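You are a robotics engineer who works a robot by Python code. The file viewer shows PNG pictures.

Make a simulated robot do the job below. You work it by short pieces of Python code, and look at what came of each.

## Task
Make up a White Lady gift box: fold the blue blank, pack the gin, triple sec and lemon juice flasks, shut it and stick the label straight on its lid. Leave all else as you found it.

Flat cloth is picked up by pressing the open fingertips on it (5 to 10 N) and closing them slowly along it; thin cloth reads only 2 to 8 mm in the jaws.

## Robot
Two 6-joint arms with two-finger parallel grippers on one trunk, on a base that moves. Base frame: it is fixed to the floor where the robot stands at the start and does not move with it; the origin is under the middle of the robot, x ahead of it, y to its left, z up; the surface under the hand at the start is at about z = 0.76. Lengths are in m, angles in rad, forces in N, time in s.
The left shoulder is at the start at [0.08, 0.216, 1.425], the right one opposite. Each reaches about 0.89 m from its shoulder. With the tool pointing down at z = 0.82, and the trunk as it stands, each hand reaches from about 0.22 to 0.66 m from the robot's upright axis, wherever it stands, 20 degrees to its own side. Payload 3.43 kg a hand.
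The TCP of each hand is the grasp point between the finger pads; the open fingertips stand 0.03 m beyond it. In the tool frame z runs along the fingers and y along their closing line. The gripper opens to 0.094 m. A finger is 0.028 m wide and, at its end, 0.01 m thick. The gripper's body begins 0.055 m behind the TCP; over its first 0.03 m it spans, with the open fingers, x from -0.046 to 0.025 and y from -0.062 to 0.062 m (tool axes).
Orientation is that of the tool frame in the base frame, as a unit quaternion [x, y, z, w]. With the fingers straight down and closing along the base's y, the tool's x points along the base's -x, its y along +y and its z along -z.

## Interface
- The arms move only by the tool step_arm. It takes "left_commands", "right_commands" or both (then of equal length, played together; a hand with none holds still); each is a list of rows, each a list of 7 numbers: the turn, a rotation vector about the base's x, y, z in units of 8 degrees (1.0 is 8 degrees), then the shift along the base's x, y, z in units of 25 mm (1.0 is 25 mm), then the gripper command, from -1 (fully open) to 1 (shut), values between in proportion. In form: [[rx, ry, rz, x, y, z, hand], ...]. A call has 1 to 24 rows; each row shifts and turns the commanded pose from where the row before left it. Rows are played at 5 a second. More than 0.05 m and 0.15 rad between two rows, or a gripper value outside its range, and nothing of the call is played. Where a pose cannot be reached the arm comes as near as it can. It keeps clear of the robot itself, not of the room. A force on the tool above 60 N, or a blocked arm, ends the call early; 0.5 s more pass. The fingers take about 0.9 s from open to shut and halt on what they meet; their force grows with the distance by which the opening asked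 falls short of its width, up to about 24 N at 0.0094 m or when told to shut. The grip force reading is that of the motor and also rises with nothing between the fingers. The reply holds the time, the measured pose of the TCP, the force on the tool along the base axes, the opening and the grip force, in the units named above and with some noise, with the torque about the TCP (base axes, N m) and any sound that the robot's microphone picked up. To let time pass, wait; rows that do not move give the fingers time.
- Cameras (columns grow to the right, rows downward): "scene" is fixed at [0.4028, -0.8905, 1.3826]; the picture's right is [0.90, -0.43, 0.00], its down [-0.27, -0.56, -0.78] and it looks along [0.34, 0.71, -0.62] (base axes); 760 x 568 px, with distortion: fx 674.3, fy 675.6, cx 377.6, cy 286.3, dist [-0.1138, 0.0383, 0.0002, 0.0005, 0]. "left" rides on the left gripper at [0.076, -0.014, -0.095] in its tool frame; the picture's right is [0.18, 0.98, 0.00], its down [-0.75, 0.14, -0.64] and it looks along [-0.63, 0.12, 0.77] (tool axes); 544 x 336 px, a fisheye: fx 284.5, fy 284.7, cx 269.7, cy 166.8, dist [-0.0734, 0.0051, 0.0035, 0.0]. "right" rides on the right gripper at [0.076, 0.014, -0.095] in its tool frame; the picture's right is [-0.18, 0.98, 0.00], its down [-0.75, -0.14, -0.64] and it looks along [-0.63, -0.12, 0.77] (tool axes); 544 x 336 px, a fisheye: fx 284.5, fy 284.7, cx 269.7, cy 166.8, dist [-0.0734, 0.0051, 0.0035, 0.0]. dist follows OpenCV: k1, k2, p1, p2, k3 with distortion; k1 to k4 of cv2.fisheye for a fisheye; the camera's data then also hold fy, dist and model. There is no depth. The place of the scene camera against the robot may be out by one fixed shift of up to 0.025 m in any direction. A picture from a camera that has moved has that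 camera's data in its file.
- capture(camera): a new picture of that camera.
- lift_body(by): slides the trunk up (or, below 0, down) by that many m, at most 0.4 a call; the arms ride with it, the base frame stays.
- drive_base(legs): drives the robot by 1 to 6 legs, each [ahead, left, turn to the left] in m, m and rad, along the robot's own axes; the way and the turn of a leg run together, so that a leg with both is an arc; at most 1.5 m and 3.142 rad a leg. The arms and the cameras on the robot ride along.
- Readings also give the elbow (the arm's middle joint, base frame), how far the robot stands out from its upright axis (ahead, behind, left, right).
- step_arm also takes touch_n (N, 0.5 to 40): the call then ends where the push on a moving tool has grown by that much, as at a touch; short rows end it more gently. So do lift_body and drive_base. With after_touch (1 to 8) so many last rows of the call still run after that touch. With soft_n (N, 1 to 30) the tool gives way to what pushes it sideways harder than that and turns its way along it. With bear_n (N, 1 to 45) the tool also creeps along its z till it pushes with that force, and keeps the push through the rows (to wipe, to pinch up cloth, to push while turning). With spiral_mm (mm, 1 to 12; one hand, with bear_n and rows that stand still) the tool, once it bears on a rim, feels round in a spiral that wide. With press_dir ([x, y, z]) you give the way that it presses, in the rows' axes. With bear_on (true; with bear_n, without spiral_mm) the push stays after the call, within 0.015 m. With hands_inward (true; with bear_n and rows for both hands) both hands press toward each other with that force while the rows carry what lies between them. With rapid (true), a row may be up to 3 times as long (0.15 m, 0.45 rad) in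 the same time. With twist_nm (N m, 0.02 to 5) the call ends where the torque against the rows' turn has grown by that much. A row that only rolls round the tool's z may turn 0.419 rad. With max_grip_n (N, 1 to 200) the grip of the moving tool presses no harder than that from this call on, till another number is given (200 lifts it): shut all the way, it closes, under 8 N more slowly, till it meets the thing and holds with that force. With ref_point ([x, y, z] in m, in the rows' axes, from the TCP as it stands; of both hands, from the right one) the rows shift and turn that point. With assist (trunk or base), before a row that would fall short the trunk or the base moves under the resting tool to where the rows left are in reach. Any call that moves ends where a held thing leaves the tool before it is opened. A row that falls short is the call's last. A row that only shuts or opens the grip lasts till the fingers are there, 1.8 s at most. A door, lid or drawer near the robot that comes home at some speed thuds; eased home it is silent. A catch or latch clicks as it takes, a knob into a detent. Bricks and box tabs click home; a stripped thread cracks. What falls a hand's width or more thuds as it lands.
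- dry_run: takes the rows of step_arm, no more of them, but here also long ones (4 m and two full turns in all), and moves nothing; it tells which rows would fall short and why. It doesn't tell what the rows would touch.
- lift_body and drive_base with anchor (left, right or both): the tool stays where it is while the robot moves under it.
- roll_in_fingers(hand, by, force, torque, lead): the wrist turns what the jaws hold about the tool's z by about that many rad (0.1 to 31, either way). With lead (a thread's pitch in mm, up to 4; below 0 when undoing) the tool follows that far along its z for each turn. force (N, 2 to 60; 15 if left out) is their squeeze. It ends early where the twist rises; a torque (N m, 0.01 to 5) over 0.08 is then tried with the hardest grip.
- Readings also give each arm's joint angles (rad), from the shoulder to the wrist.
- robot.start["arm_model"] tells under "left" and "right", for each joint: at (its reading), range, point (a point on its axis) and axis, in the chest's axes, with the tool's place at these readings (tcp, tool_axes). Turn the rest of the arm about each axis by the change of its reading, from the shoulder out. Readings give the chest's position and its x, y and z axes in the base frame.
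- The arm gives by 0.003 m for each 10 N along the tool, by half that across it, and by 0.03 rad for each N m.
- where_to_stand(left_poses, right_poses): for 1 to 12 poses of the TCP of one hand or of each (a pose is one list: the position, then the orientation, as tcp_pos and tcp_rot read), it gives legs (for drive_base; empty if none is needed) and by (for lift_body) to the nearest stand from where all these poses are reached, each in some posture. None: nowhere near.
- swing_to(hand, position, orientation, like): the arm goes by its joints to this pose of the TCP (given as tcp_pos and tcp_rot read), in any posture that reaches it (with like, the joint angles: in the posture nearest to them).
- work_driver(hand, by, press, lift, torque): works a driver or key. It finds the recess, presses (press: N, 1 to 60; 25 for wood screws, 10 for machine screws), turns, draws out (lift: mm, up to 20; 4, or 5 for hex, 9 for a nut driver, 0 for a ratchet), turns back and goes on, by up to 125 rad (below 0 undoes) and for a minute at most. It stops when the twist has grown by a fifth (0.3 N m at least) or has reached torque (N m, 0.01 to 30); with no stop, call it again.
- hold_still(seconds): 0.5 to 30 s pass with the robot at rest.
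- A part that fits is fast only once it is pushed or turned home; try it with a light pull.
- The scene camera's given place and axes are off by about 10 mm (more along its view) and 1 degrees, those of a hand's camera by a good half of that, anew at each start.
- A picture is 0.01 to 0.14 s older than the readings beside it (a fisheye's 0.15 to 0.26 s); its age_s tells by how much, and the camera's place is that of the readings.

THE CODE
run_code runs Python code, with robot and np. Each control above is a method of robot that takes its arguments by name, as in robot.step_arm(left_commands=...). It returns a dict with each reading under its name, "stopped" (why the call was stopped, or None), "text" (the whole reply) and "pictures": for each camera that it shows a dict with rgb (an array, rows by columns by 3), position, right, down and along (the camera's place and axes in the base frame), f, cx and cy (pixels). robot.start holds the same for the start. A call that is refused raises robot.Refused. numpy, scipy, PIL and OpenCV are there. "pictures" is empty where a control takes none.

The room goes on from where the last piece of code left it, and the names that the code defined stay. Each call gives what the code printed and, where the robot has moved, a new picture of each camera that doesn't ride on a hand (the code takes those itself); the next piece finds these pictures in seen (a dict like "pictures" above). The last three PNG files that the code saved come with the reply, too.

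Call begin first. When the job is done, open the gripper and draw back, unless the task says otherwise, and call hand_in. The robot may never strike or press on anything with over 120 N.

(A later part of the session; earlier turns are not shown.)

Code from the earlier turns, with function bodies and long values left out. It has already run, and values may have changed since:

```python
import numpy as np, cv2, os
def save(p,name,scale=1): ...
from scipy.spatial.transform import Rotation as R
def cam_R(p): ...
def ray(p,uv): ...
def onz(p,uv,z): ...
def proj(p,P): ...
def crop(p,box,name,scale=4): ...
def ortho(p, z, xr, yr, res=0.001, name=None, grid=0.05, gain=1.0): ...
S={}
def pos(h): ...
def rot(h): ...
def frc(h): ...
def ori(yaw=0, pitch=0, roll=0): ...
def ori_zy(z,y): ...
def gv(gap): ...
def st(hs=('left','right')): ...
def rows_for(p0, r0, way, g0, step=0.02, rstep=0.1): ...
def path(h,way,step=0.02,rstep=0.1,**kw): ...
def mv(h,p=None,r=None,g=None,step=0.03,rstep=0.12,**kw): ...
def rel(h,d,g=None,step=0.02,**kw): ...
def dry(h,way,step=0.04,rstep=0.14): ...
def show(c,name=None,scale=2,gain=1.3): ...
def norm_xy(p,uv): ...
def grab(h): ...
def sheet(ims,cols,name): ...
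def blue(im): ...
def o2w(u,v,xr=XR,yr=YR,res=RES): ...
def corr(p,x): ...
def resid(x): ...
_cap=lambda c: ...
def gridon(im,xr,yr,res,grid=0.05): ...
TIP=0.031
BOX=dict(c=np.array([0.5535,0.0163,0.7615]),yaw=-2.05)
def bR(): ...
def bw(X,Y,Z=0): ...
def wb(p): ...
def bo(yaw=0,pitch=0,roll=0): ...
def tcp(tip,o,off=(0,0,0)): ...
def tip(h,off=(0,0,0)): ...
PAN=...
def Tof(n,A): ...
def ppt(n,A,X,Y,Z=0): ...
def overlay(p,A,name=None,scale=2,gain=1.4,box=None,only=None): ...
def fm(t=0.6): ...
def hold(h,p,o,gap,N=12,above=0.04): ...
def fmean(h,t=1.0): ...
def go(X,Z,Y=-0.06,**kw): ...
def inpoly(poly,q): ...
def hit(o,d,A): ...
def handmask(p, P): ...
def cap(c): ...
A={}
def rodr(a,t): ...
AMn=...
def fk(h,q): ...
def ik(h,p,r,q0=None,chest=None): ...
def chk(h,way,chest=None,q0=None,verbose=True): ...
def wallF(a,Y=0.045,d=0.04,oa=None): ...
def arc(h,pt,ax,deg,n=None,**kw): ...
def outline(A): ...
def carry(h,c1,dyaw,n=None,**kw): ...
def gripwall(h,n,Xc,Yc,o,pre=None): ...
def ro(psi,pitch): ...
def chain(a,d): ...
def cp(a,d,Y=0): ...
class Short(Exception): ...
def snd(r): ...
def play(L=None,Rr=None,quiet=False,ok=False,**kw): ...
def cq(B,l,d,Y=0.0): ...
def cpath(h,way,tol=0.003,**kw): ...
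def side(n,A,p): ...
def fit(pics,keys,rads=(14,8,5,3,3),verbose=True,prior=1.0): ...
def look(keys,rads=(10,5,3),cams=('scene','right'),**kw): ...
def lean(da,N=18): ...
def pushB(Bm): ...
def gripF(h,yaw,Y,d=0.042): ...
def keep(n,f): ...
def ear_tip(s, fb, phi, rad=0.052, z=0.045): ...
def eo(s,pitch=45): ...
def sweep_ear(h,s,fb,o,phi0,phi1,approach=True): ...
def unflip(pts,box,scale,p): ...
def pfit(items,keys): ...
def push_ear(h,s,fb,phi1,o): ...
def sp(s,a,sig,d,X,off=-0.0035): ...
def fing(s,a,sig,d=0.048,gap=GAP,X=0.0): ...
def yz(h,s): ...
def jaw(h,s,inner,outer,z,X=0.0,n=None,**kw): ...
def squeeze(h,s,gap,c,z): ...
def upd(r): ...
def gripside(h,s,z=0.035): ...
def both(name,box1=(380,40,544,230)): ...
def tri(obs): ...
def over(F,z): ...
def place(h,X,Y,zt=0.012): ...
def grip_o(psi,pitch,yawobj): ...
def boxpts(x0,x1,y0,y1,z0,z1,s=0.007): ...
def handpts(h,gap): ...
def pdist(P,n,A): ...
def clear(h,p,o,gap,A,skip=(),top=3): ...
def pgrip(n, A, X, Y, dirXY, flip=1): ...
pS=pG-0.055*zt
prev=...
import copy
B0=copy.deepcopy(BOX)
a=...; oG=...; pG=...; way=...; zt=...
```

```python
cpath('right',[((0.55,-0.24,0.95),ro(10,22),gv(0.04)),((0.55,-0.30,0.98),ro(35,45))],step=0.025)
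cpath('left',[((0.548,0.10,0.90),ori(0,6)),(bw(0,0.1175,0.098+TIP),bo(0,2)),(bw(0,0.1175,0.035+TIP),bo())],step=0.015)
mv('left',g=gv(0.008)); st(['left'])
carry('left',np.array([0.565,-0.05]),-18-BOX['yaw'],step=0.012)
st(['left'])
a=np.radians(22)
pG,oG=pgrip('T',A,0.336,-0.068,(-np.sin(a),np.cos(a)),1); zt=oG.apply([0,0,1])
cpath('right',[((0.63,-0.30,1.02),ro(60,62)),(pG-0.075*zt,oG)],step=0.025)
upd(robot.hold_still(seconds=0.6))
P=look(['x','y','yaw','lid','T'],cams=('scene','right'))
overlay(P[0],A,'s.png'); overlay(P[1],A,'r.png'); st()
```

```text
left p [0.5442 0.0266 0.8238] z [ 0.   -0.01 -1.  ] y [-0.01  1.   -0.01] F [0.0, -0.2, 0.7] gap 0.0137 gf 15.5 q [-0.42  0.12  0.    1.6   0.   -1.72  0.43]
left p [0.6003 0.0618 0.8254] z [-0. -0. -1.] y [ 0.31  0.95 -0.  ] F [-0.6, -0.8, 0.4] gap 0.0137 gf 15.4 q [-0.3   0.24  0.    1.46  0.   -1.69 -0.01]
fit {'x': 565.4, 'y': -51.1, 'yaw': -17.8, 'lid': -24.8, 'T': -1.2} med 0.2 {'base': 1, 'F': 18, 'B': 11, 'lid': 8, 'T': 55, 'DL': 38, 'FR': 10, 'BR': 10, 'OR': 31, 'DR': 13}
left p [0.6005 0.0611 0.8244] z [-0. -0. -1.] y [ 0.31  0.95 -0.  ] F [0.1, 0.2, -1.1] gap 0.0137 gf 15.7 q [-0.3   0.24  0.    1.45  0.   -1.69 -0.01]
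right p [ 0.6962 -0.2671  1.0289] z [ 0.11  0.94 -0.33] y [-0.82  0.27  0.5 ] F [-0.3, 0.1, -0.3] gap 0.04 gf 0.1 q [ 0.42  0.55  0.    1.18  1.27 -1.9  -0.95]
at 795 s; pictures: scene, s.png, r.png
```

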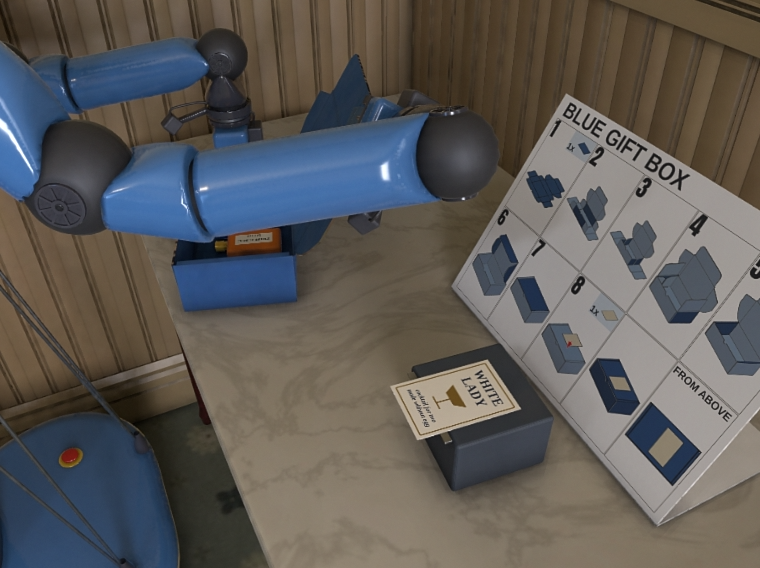

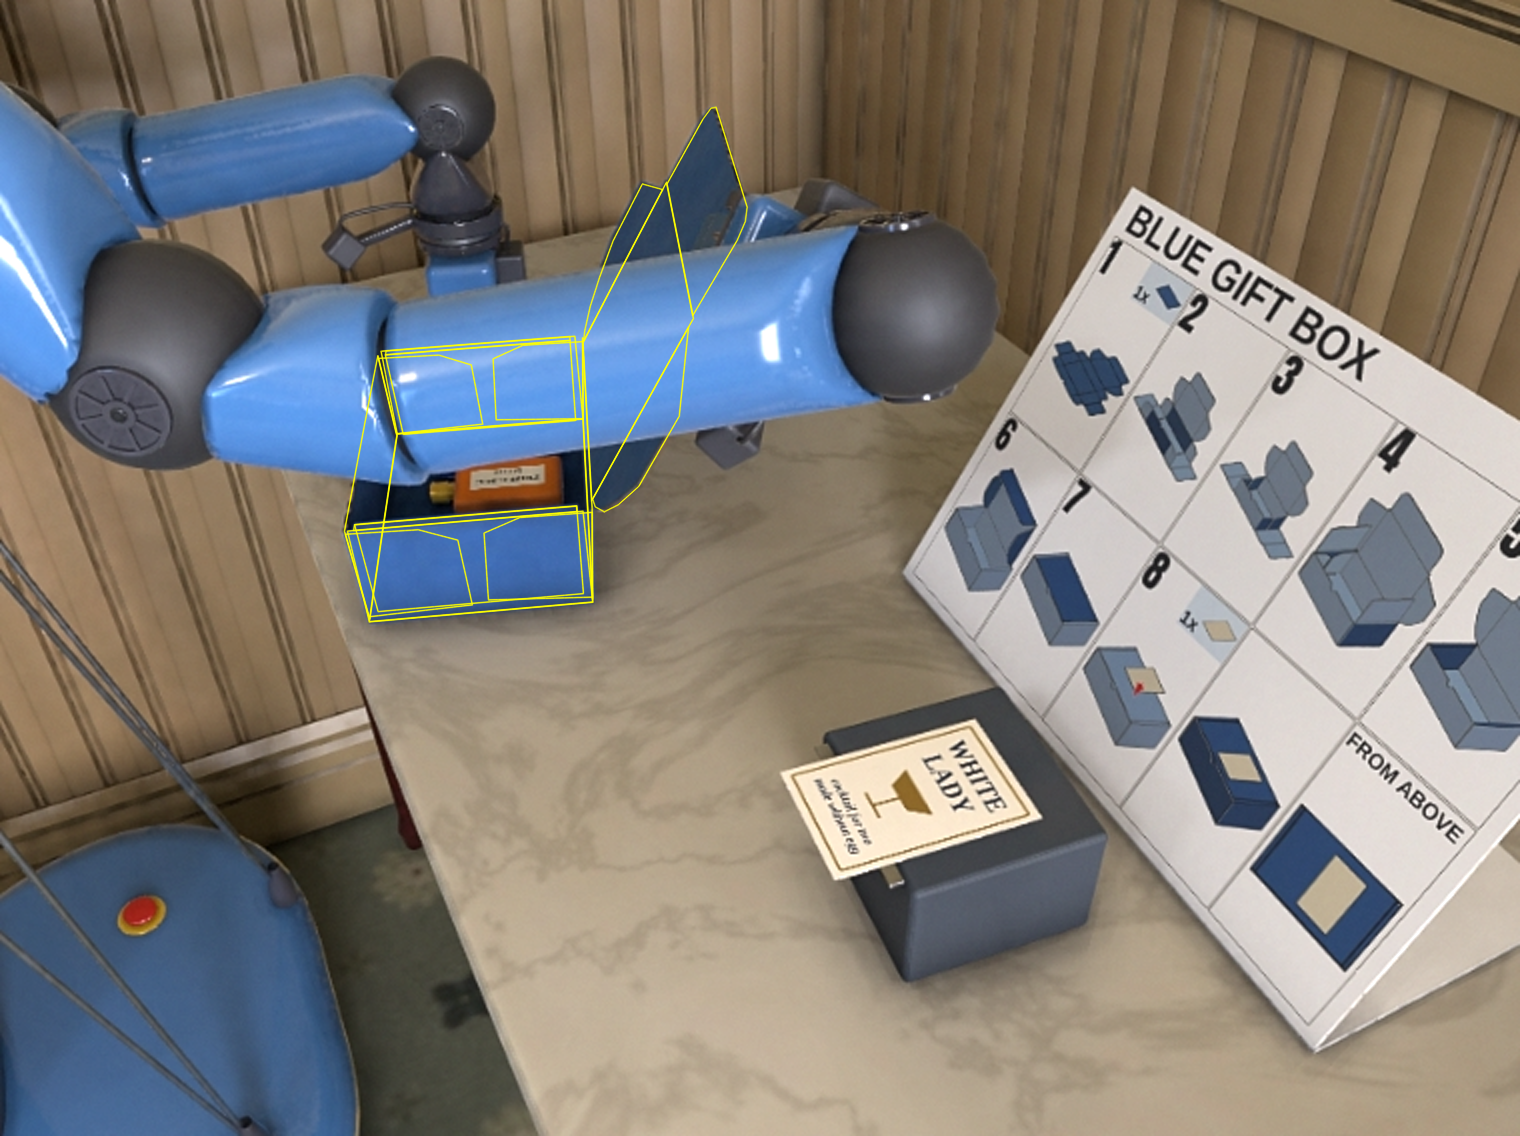

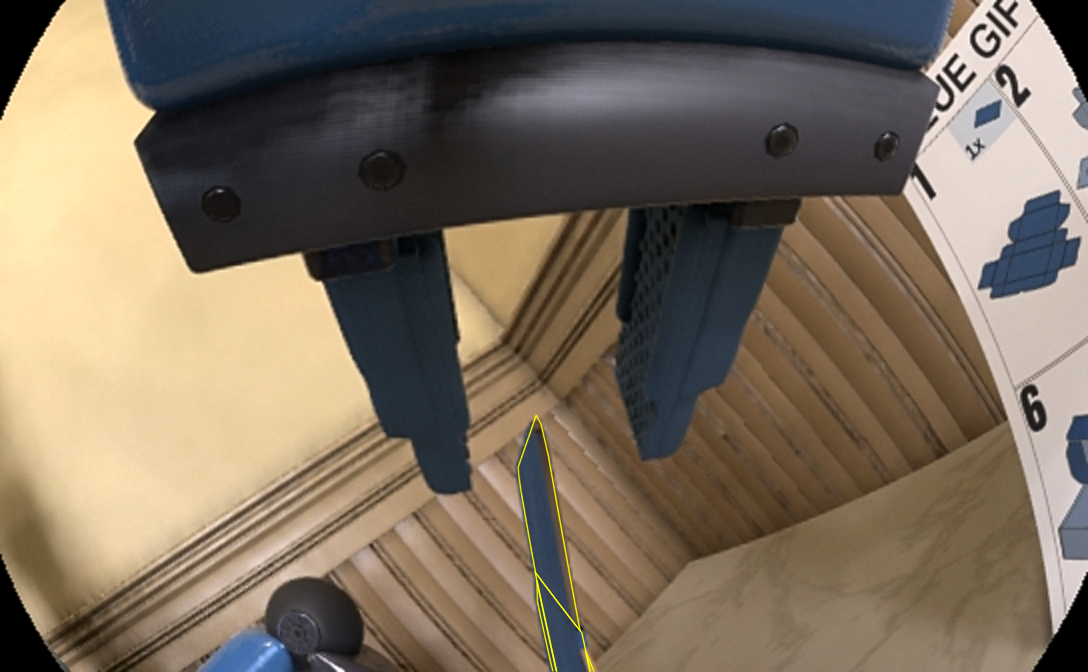

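```python
pG,oG=pgrip('T',A,0.336,-0.068,(-np.sin(a),np.cos(a)),1); zt=oG.apply([0,0,1])
cpath('right',[(pG-0.06*zt,oG),(pG,oG)],step=0.012)
mv('right',g=1.0); st()
def tq(h): return np.array(S[h+'_ft_torque'])
def hinge(n,A):
    par,hp,ax,_=PAN[n]; Rp,tp=Tof(par,A); return Rp.apply(np.r_[hp,0])+tp, Rp.apply(ax)
def arcway(h,pt,ax,deg,n):
    p0,r0=pos(h),rot(h); return [(pt+R.from_rotvec(ax*np.radians(deg)*i/n).apply(p0-pt),R.from_rotvec(ax*np.radians(deg)*i/n)*r0) for i in range(1,n+1)]
def mom(h,pt,ax,t=0.6):
    r=upd(robot.hold_still(seconds=t)); F=frc(h); return np.round(F,1), round(float((tq(h)+np.cross(pos(h)-pt,F))@ax),3)
pt,ax=hinge('T',A)
print(mom('right',pt,ax))
dry('right',arcway('right',pt,ax,95,6))
pr=show('right','r.png')
```

```text
left p [0.6004 0.0611 0.8244] z [-0. -0. -1.] y [ 0.31  0.95 -0.  ] F [-0.8, 0.0, 0.1] gap 0.0137 gf 15.3 q [-0.3   0.24  0.    1.45  0.   -1.69 -0.01]
right p [ 0.706  -0.1976  1.0052] z [ 0.1   0.94 -0.32] y [-0.82  0.26  0.51] F [0.2, 0.2, 0.3] gap 0.0069 gf 24.4 q [ 0.29  0.51  0.    1.18  1.26 -1.78 -0.95]
(array([ 0.8, -0.4, -0.3]), 0.051)
every row is in reach
at 799 s; pictures: scene, r.png
```

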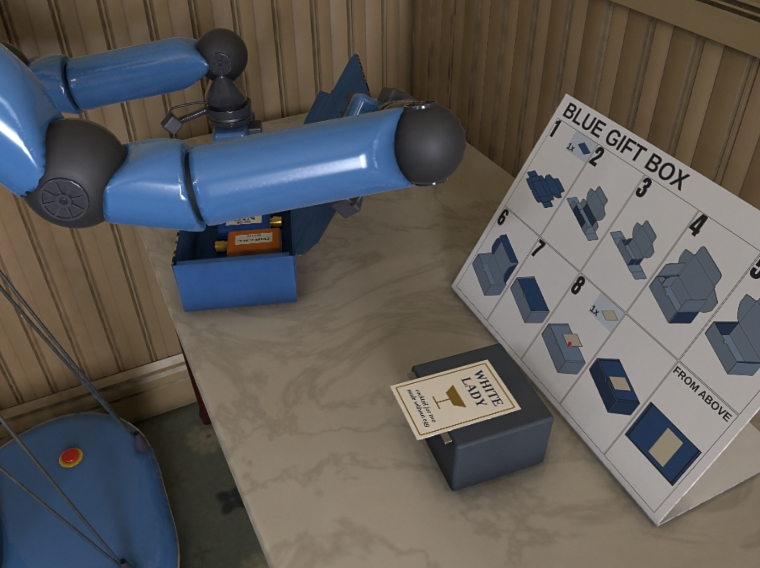

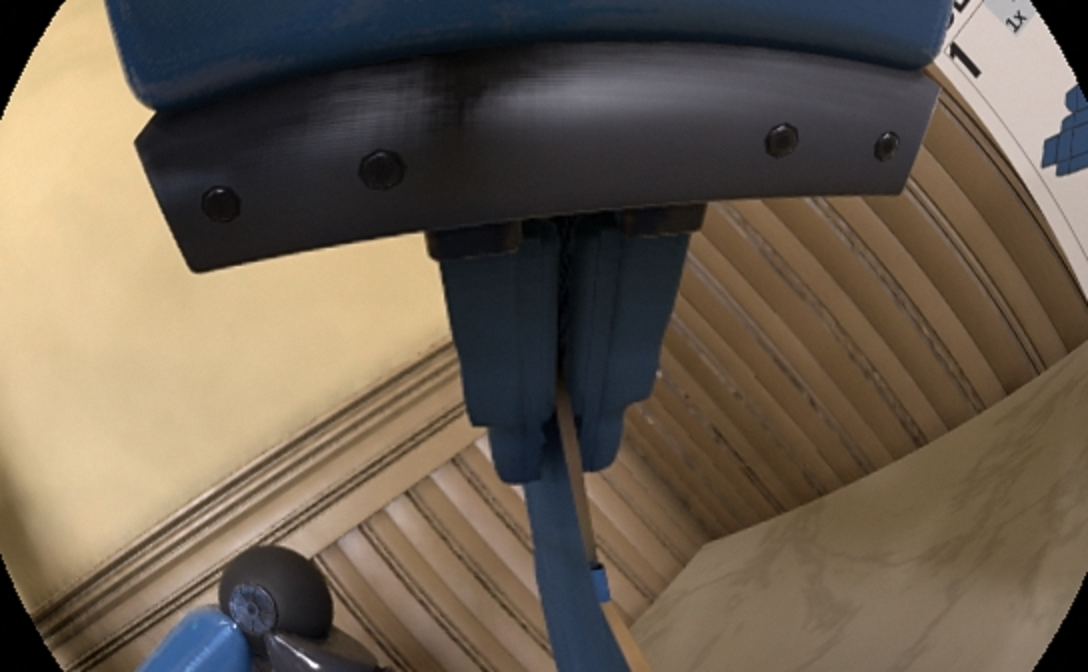

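```python
p0,r0=pos('right'),rot('right'); T0=A['T']
def toang(h,deg,p0,r0,pt,ax,cur,stepdeg=4):
    n=max(1,int(abs(deg-cur)/stepdeg)); way=[]
    for i in range(1,n+1):
        Q=R.from_rotvec(ax*np.radians(cur+(deg-cur)*i/n)); way.append((pt+Q.apply(p0-pt),Q*r0))
    return path(h,way)
cur=0
for d in (20,45,70,94):
    toang('right',d,p0,r0,pt,ax,cur); cur=d
    m=mom('right',pt,ax); print(d,m,np.round(frc('left'),1))
    if np.linalg.norm(m[0])>8: break
A['T']=T0+cur
pr=cap('right'); overlay(pr,A,'r.png')
for d in (80,70,60):
    toang('right',d,p0,r0,pt,ax,cur); cur=d
    m=mom('right',pt,ax); print(d,m,np.round(frc('left'),1))
    if m[1]>0.0: break
A['T']=T0+cur
```

```text
20 (array([-0.3,  0.8,  2.3]), -0.212) [ 0.2 -1.2 -0.8]
45 (array([ 1.2, -0.4,  5.1]), -0.277) [ 0.1 -0.7 -0.1]
70 (array([1.7, 0.8, 6.4]), -0.17) [ 0.8 -2.1  0.2]
94 (array([3.4, 0.7, 8.1]), -0.159) [ 2.2 -1.5  0.3]
80 (array([4.6, 0.6, 8. ]), -0.132) [ 1.1 -1.5 -0.1]
70 (array([ 3.5, -0.5,  6.9]), -0.061) [-0.3 -0.9 -0.2]
60 (array([3.3, 0. , 6.1]), -0.035) [0.1 0.4 0.3]
at 812 s; pictures: scene, r.png
```

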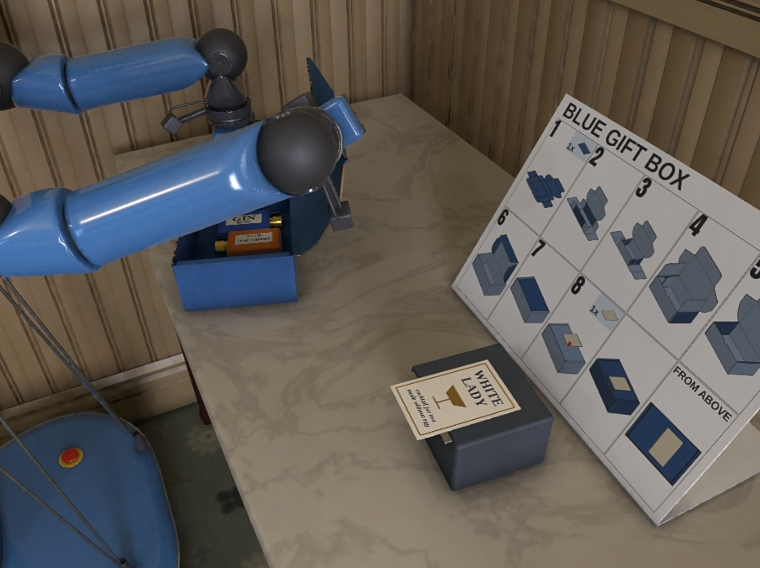

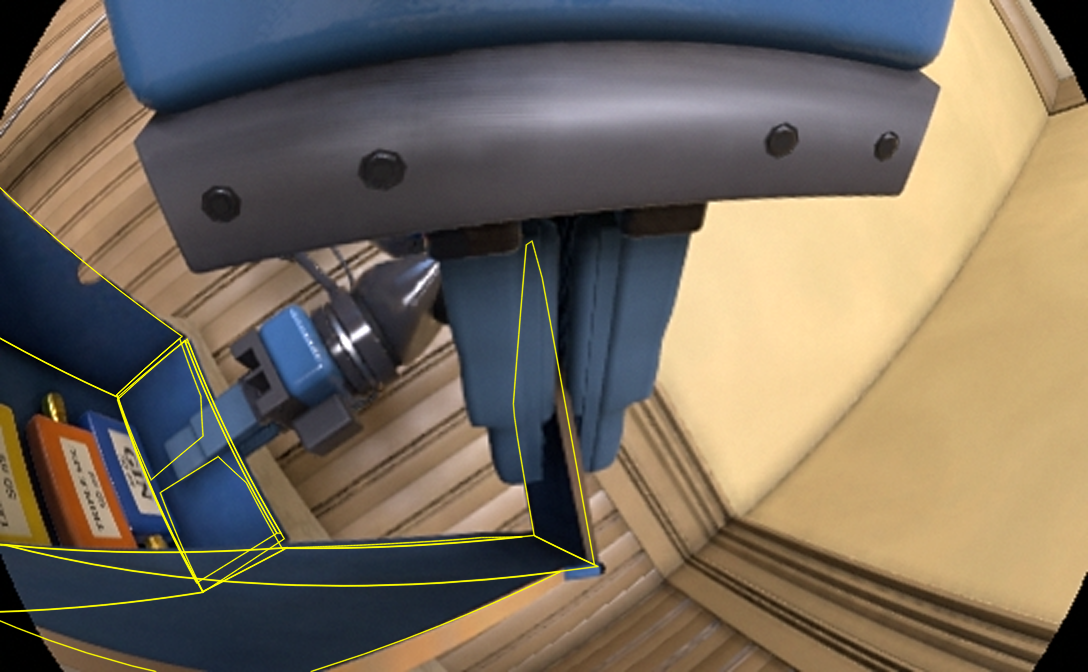

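```python
mv('right',g=gv(0.03)); upd(robot.hold_still(seconds=0.5)); print(frc('right'))
zt=rot('right').apply([0,0,1])
rel('right',-0.075*zt,step=0.012)
upd(robot.hold_still(seconds=1.0))
P=look(['lid','T'],cams=('scene','right'))
overlay(P[0],A,'s.png'); overlay(P[1],A,'r.png'); st()
```

```text
[ 0.8  0.6 -0.2]
fit {'lid': -24.5, 'T': 56.9} med 0.46 {'base': 1, 'F': 34, 'B': 11, 'T': 46, 'FR': 10, 'BR': 10, 'OR': 31, 'DR': 7, 'lid': 2, 'OL': 9, 'SL': 8, 'DL': 23}
left p [0.6003 0.0618 0.8244] z [-0. -0. -1.] y [ 0.31  0.95 -0.  ] F [1.4, 0.8, 0.1] gap 0.0137 gf 14.9 q [-0.3   0.24  0.    1.45  0.   -1.69 -0.01]
right p [ 0.6272 -0.2452  1.0254] z [ 0.45  0.83 -0.33] y [-0.84  0.27 -0.47] F [-0.6, 0.2, -0.3] gap 0.0294 gf 0.1 q [ 0.46  0.13  0.    1.79  1.24 -1.65 -1.75]
at 816 s; pictures: scene, s.png, r.png
```

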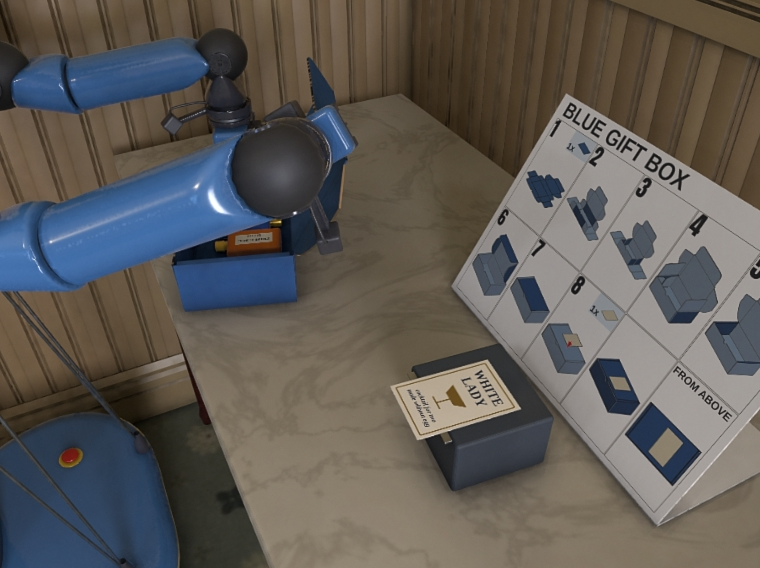

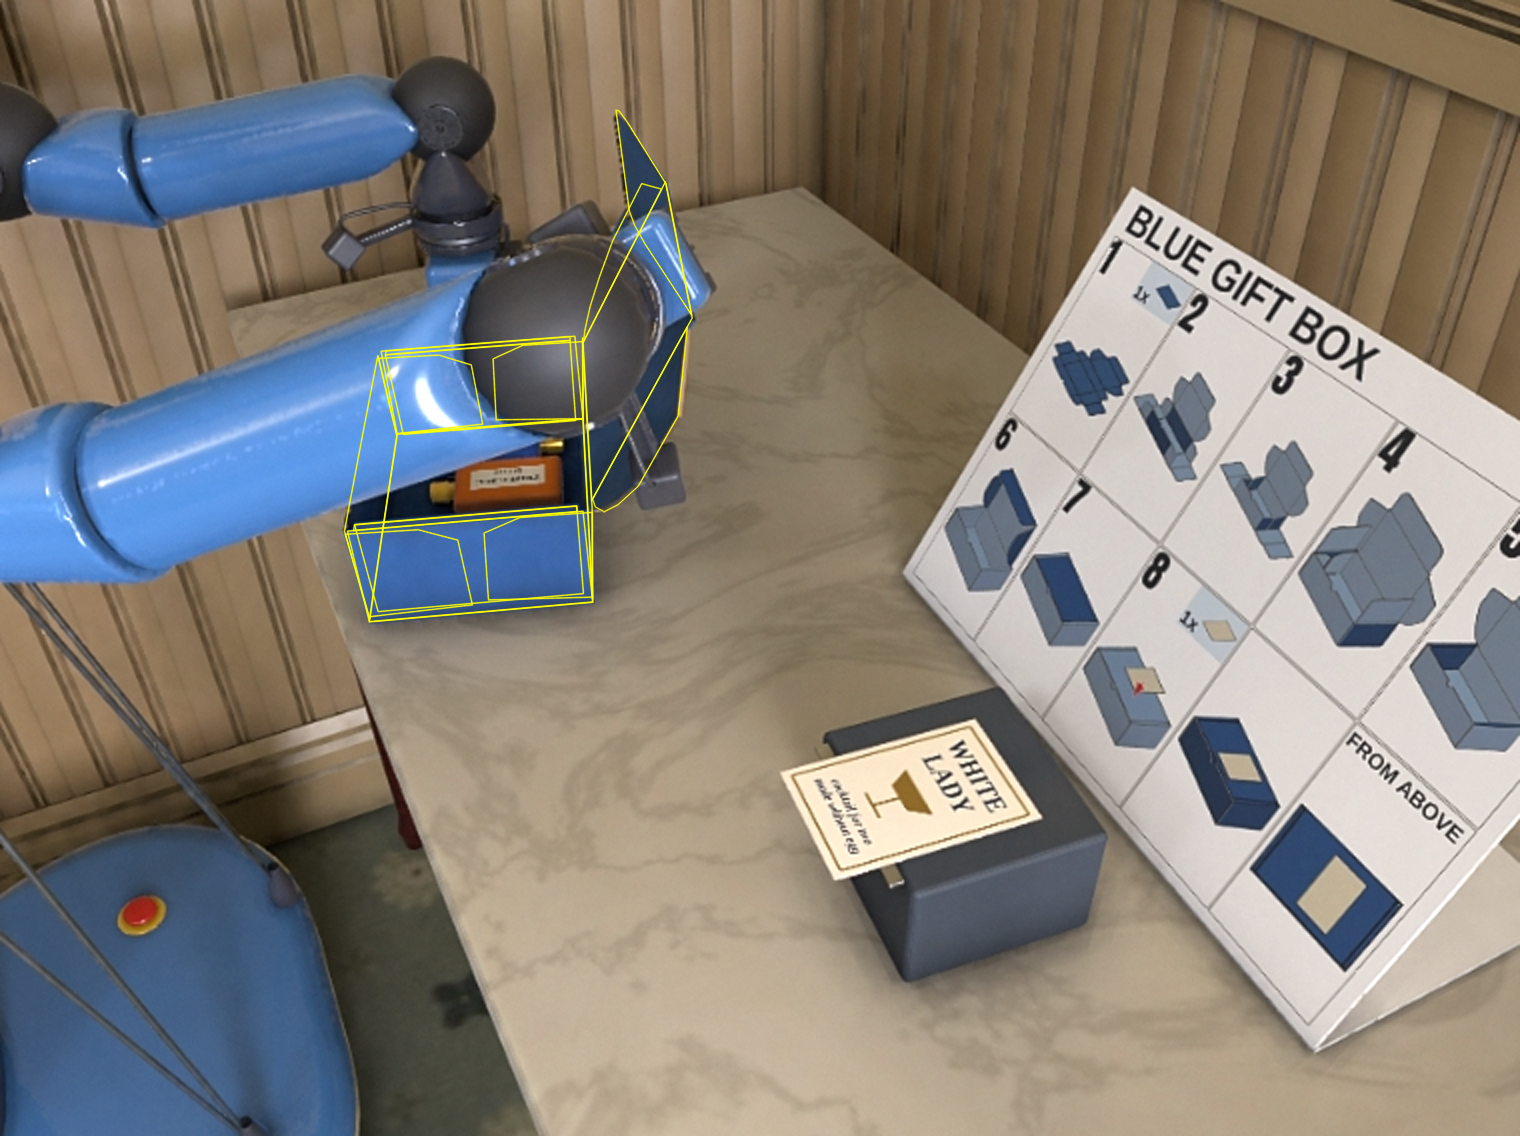

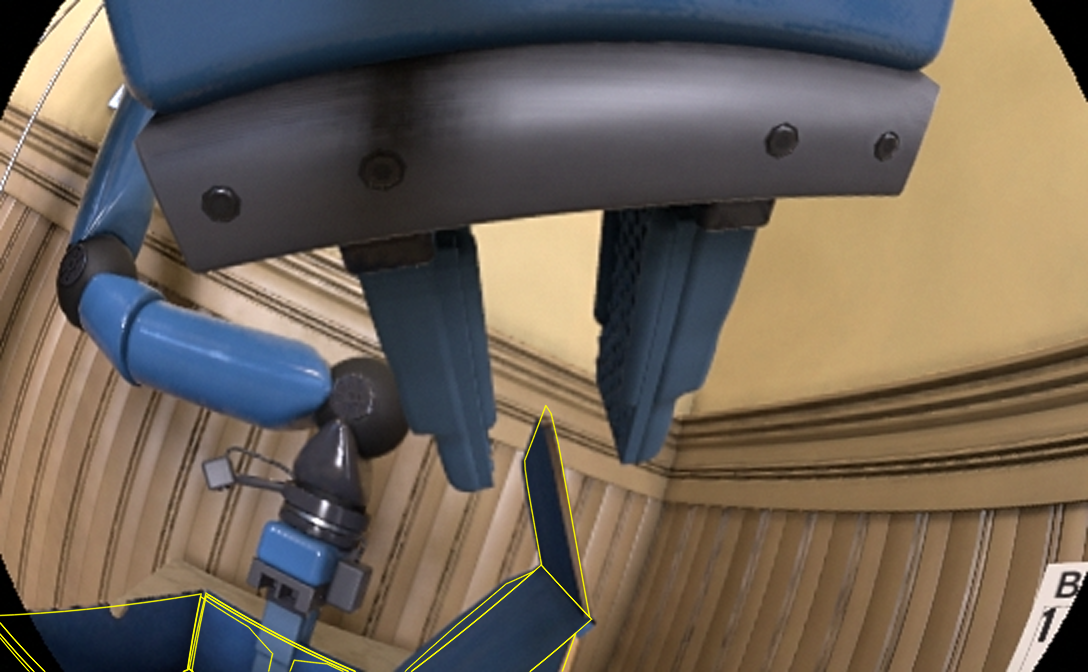

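```python
mv('left',g=gv(0.045)); upd(robot.hold_still(seconds=0.5))
rel('left',(0,0,0.065))
cpath('left',[((0.57,0.16,0.90),ori(-8,6)),((0.55,0.25,0.90),ori(0,10))],step=0.025)
def swept(h,way,gap,A,skip=()):
    prev=(pos(h),rot(h))
    for w in way:
        for s in (0.33,0.66,1):
            dv=(w[1]*prev[1].inv()).as_rotvec(); print('   ',clear(h,prev[0]*(1-s)+np.array(w[0])*s,R.from_rotvec(dv*s)*prev[1],gap,A,skip))
        prev=(np.array(w[0]),w[1])
br=np.radians(14)
pG,oG=pgrip('DR',A,0.236,-(0.109+0.032),(-np.sin(br),np.cos(br)),1); zt=oG.apply([0,0,1])
way=[(pG-0.06*zt+[0,0,0.05],oG,gv(0.04)),(pG-0.06*zt,oG)]
chk('right',way); swept('right',way,0.04,A)
```

```text
[ 0.622 -0.31   0.978] q [ 0.58  0.37  1.23  1.35 -1.96 -1.1 ] err 0.000 elbow [ 0.32 -0.33  1.05] wrist [ 0.58 -0.51  1.02]
[ 0.622 -0.31   0.928] q [ 0.58  0.4   1.03  1.29 -1.92 -1.28] err 0.000 elbow [ 0.33 -0.34  1.05] wrist [ 0.58 -0.51  0.97]
    f-/DR 0.044 f-/T 0.051 f+/DR 0.052
    f-/DR 0.031 f+/DR 0.050 f-/T 0.071
    f-/DR 0.029 f+/DR 0.053 cam/disp 0.063
    f-/DR 0.026 f+/DR 0.044 cam/disp 0.048
    f-/DR 0.025 cam/disp 0.036 f+/DR 0.036
    cam/disp 0.026 f+/DR 0.029 f-/DR 0.029
at 821 s; pictures: scene
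```

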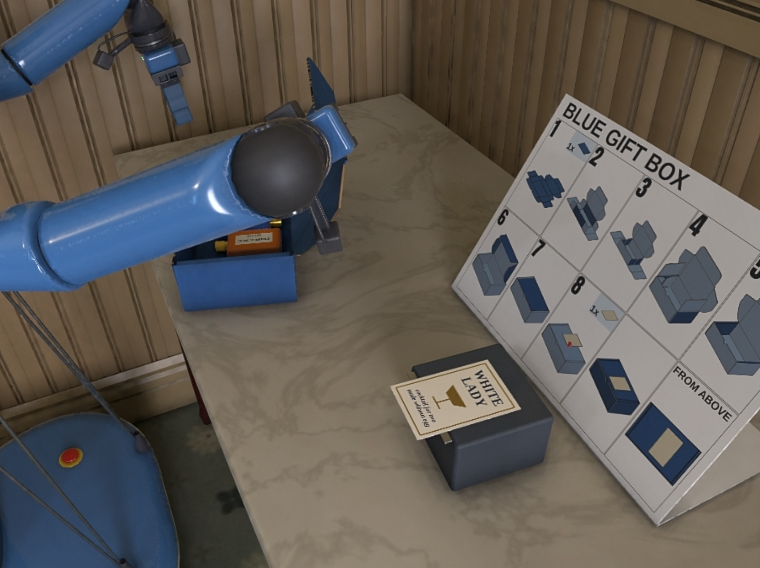

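```python
ps=cap('scene')
for z in (0.83,0.84): print(np.round(onz(ps,[(390.5,386),(417,439),(520,409),(487.5,360),(412,366),(455,443)],z),3))
cpath('right',way,step=0.015)
upd(robot.hold_still(seconds=0.6))
P=look(['x','y','yaw','lid','DR'],cams=('scene','right'))
overlay(P[0],A,'s.png'); overlay(P[1],A,'r.png'); st()
```

```text
[[ 0.621 -0.448  0.83 ]
 [ 0.613 -0.523  0.83 ]
 [ 0.726 -0.535  0.83 ]
 [ 0.734 -0.46   0.83 ]
 [ 0.655 -0.432  0.83 ]
 [ 0.644 -0.544  0.83 ]]
[[ 0.616 -0.457  0.84 ]
 [ 0.609 -0.53   0.84 ]
 [ 0.72  -0.542  0.84 ]
 [ 0.728 -0.468  0.84 ]
 [ 0.65  -0.441  0.84 ]
 [ 0.639 -0.55   0.84 ]]
fit {'x': 565.1, 'y': -52.5, 'yaw': -17.4, 'lid': -24.3, 'DR': 2.3} med 0.47 {'F': 27, 'lid': 40, 'T': 62, 'BL': 1, 'OL': 23, 'SL': 20, 'DL': 47, 'DR': 27}
left p [0.5506 0.2471 0.9002] z [ 0.17 -0.   -0.99] y [-0.  1. -0.] F [-0.1, 0.1, 0.7] gap 0.0455 gf 0.0 q [ 0.17 -0.    0.    1.99  0.03 -1.81 -0.16]
right p [ 0.6243 -0.311   0.9293] z [ 0.19  0.96 -0.22] y [-0.83  0.27  0.49] F [-0.3, 1.0, 1.0] gap 0.0395 gf 0.0 q [ 0.58  0.41  0.    1.03  1.29 -1.92 -1.28]
at 825 s; pictures: scene, s.png, r.png
```

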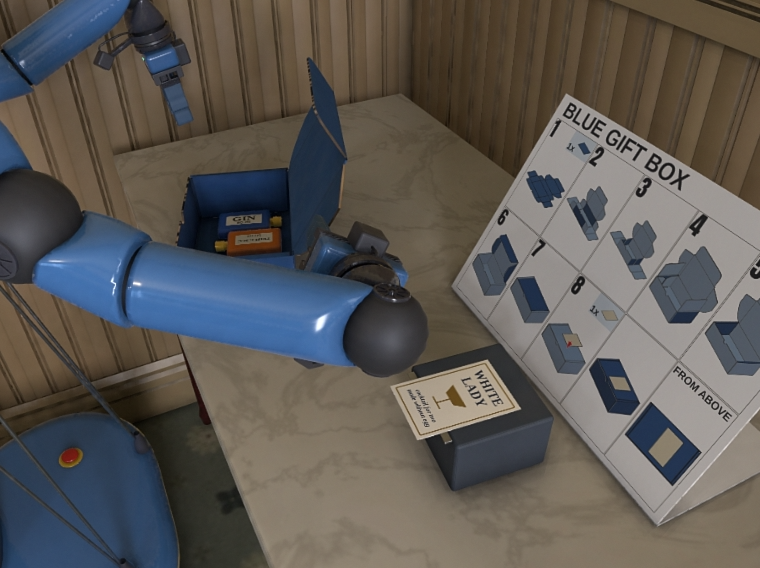

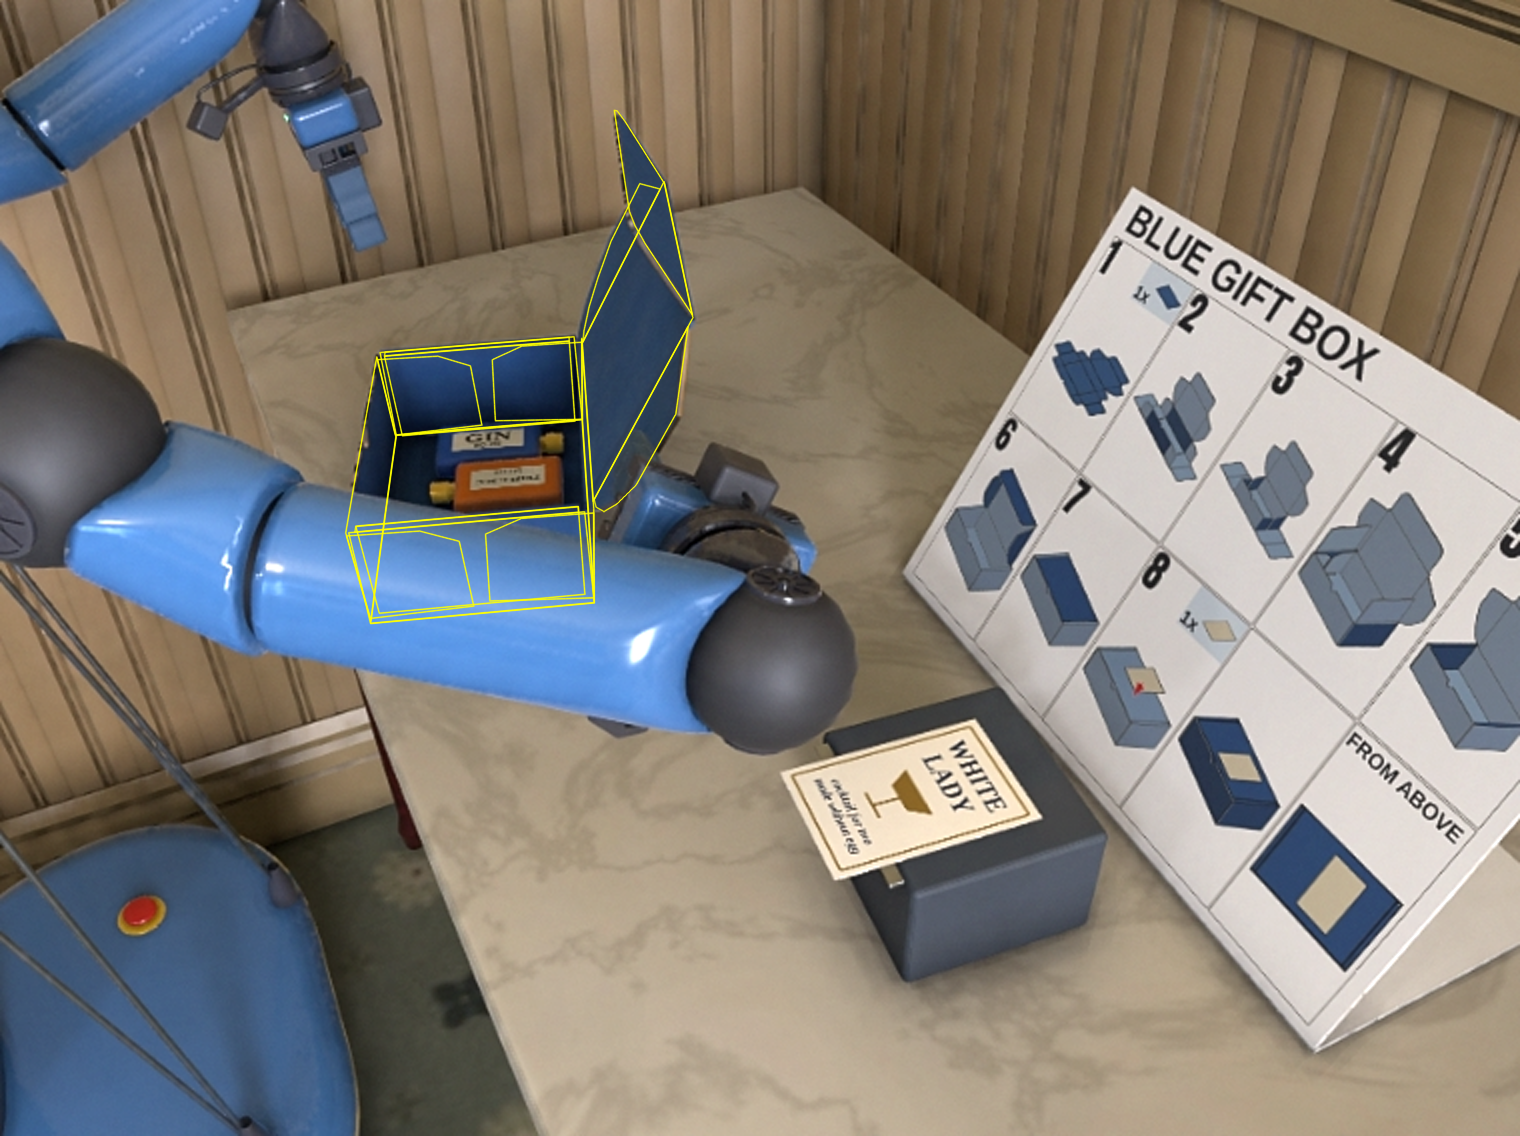

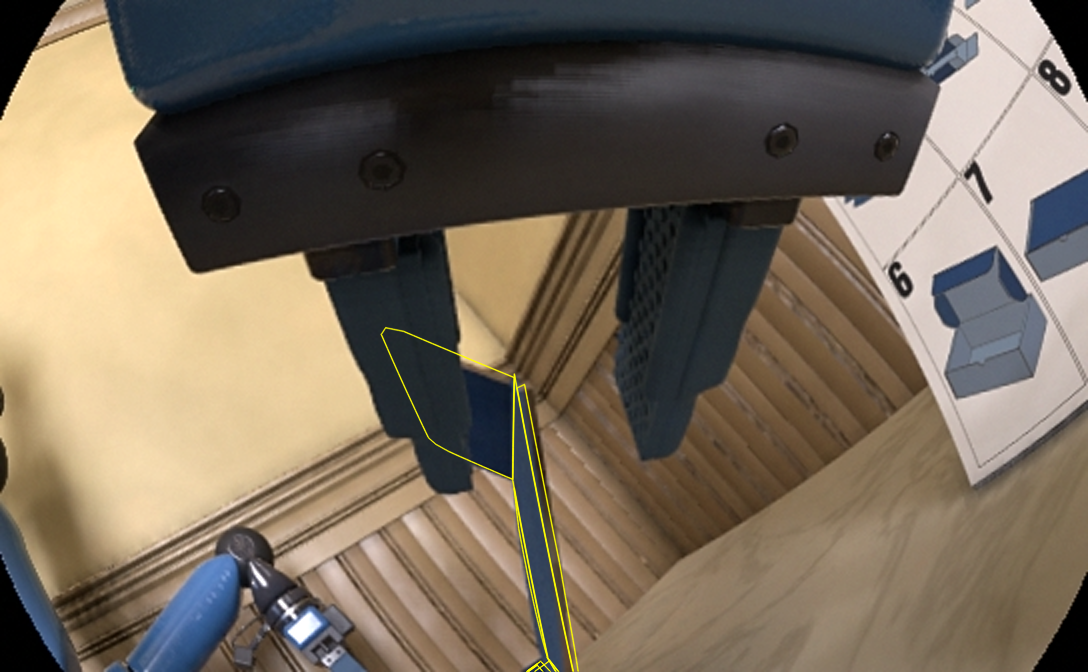

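```python
A['DR']=0.5; A['lid']=-24.6
pG,oG=pgrip('DR',A,0.236,-(0.109+0.032),(-np.sin(br),np.cos(br)),1); zt=oG.apply([0,0,1])
cpath('right',[(pG-0.045*zt,oG),(pG,oG)],step=0.012)
mv('right',g=1.0); st(['right'])
pt,ax=hinge('DR',A)
print(mom('right',pt,ax))
w=arcway('right',pt,ax,126,9); dry('right',w)
for i,x in enumerate(w): print(clear('right',x[0],x[1],0.007,dict(A,DR=14*(i+1)),skip=('DR',)))
```

```text
right p [ 0.6338 -0.2527  0.9157] z [ 0.19  0.96 -0.22] y [-0.83  0.27  0.49] F [-1.0, 0.9, 1.9] gap 0.0068 gf 23.7 q [ 0.47  0.35  0.    1.08  1.31 -1.8  -1.26]
(array([-1.2,  0.4,  1. ]), 0.023)
every row is in reach
f-/lid 0.029 f+/lid 0.029 body/DR 0.043
f-/lid 0.029 f+/lid 0.029 body/DR 0.043
f-/lid 0.029 f+/lid 0.029 body/DR 0.043
f-/lid 0.029 f+/lid 0.029 body/DR 0.043
f-/lid 0.029 f+/lid 0.029 body/DR 0.043
f-/lid 0.029 f+/lid 0.029 body/DR 0.043
f+/lid 0.027 f-/lid 0.029 body/DR 0.043
f+/lid 0.022 f-/lid 0.028 body/T 0.041
f+/lid 0.015 body/T 0.023 f-/lid 0.025
at 828 s; pictures: scene
```

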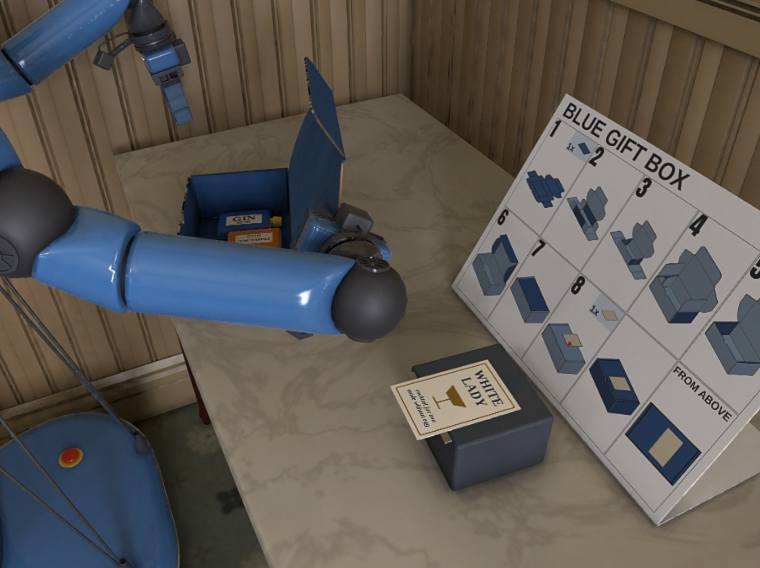

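```python
p0,r0=pos('right'),rot('right'); cur=0
for d in (30,60,95,126):
    toang('right',d,p0,r0,pt,ax,cur); cur=d
    m=mom('right',pt,ax); print(d,m)
    if np.linalg.norm(m[0])>12: break
A['DR']=cur
ps=cap('scene'); pr=cap('right'); overlay(pr,A,'r0.png')
toang('right',90,p0,r0,pt,ax,cur); cur=90; print(mom('right',pt,ax)); A['DR']=90
mv('right',g=gv(0.03)); upd(robot.hold_still(seconds=0.5)); print(frc('right'))
rel('right',-0.065*rot('right').apply([0,0,1]),step=0.012)
upd(robot.hold_still(seconds=1.0))
P=look(['x','y','yaw','lid','T','DR'],cams=('scene','right'))
overlay(P[0],A,'s.png'); overlay(P[1],A,'r.png'); st()
```

```text
30 (array([-0.5, -1. ,  0.9]), -0.145)
60 (array([-0.5, -1.5,  3.5]), -0.146)
95 (array([-0.5,  0.6,  9.4]), -0.026)
126 (array([ 0.5,  3.8, 17.7]), -0.146)
(array([-0.6,  1.6, 18.4]), 0.003)
[-0.1 -0.7 -0.8]
fit {'x': 572.3, 'y': -52.5, 'yaw': -18.1, 'lid': -22.4, 'T': 59.2, 'DR': 87.6} med 0.39 {'base': 1, 'F': 43, 'B': 13, 'lid': 53, 'T': 69, 'OL': 9, 'SL': 7, 'DL': 22, 'FR': 10, 'BR': 10, 'OR': 31, 'DR': 41}
left p [0.5497 0.2493 0.9   ] z [ 0.17 -0.   -0.99] y [-0.  1. -0.] F [0.0, 0.4, 0.7] gap 0.0455 gf 0.1 q [ 0.17 -0.    0.    1.99  0.03 -1.81 -0.16]
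right p [ 0.5557 -0.166   0.9809] z [ 0.69 -0.23 -0.69] y [ 0.31  0.95 -0.01] F [0.8, 0.0, -0.4] gap 0.0294 gf 0.1 q [-0.48 -0.2   0.    2.24 -0.56 -1.44  0.68]
at 845 s; pictures: scene, r0.png, s.png, r.png
```

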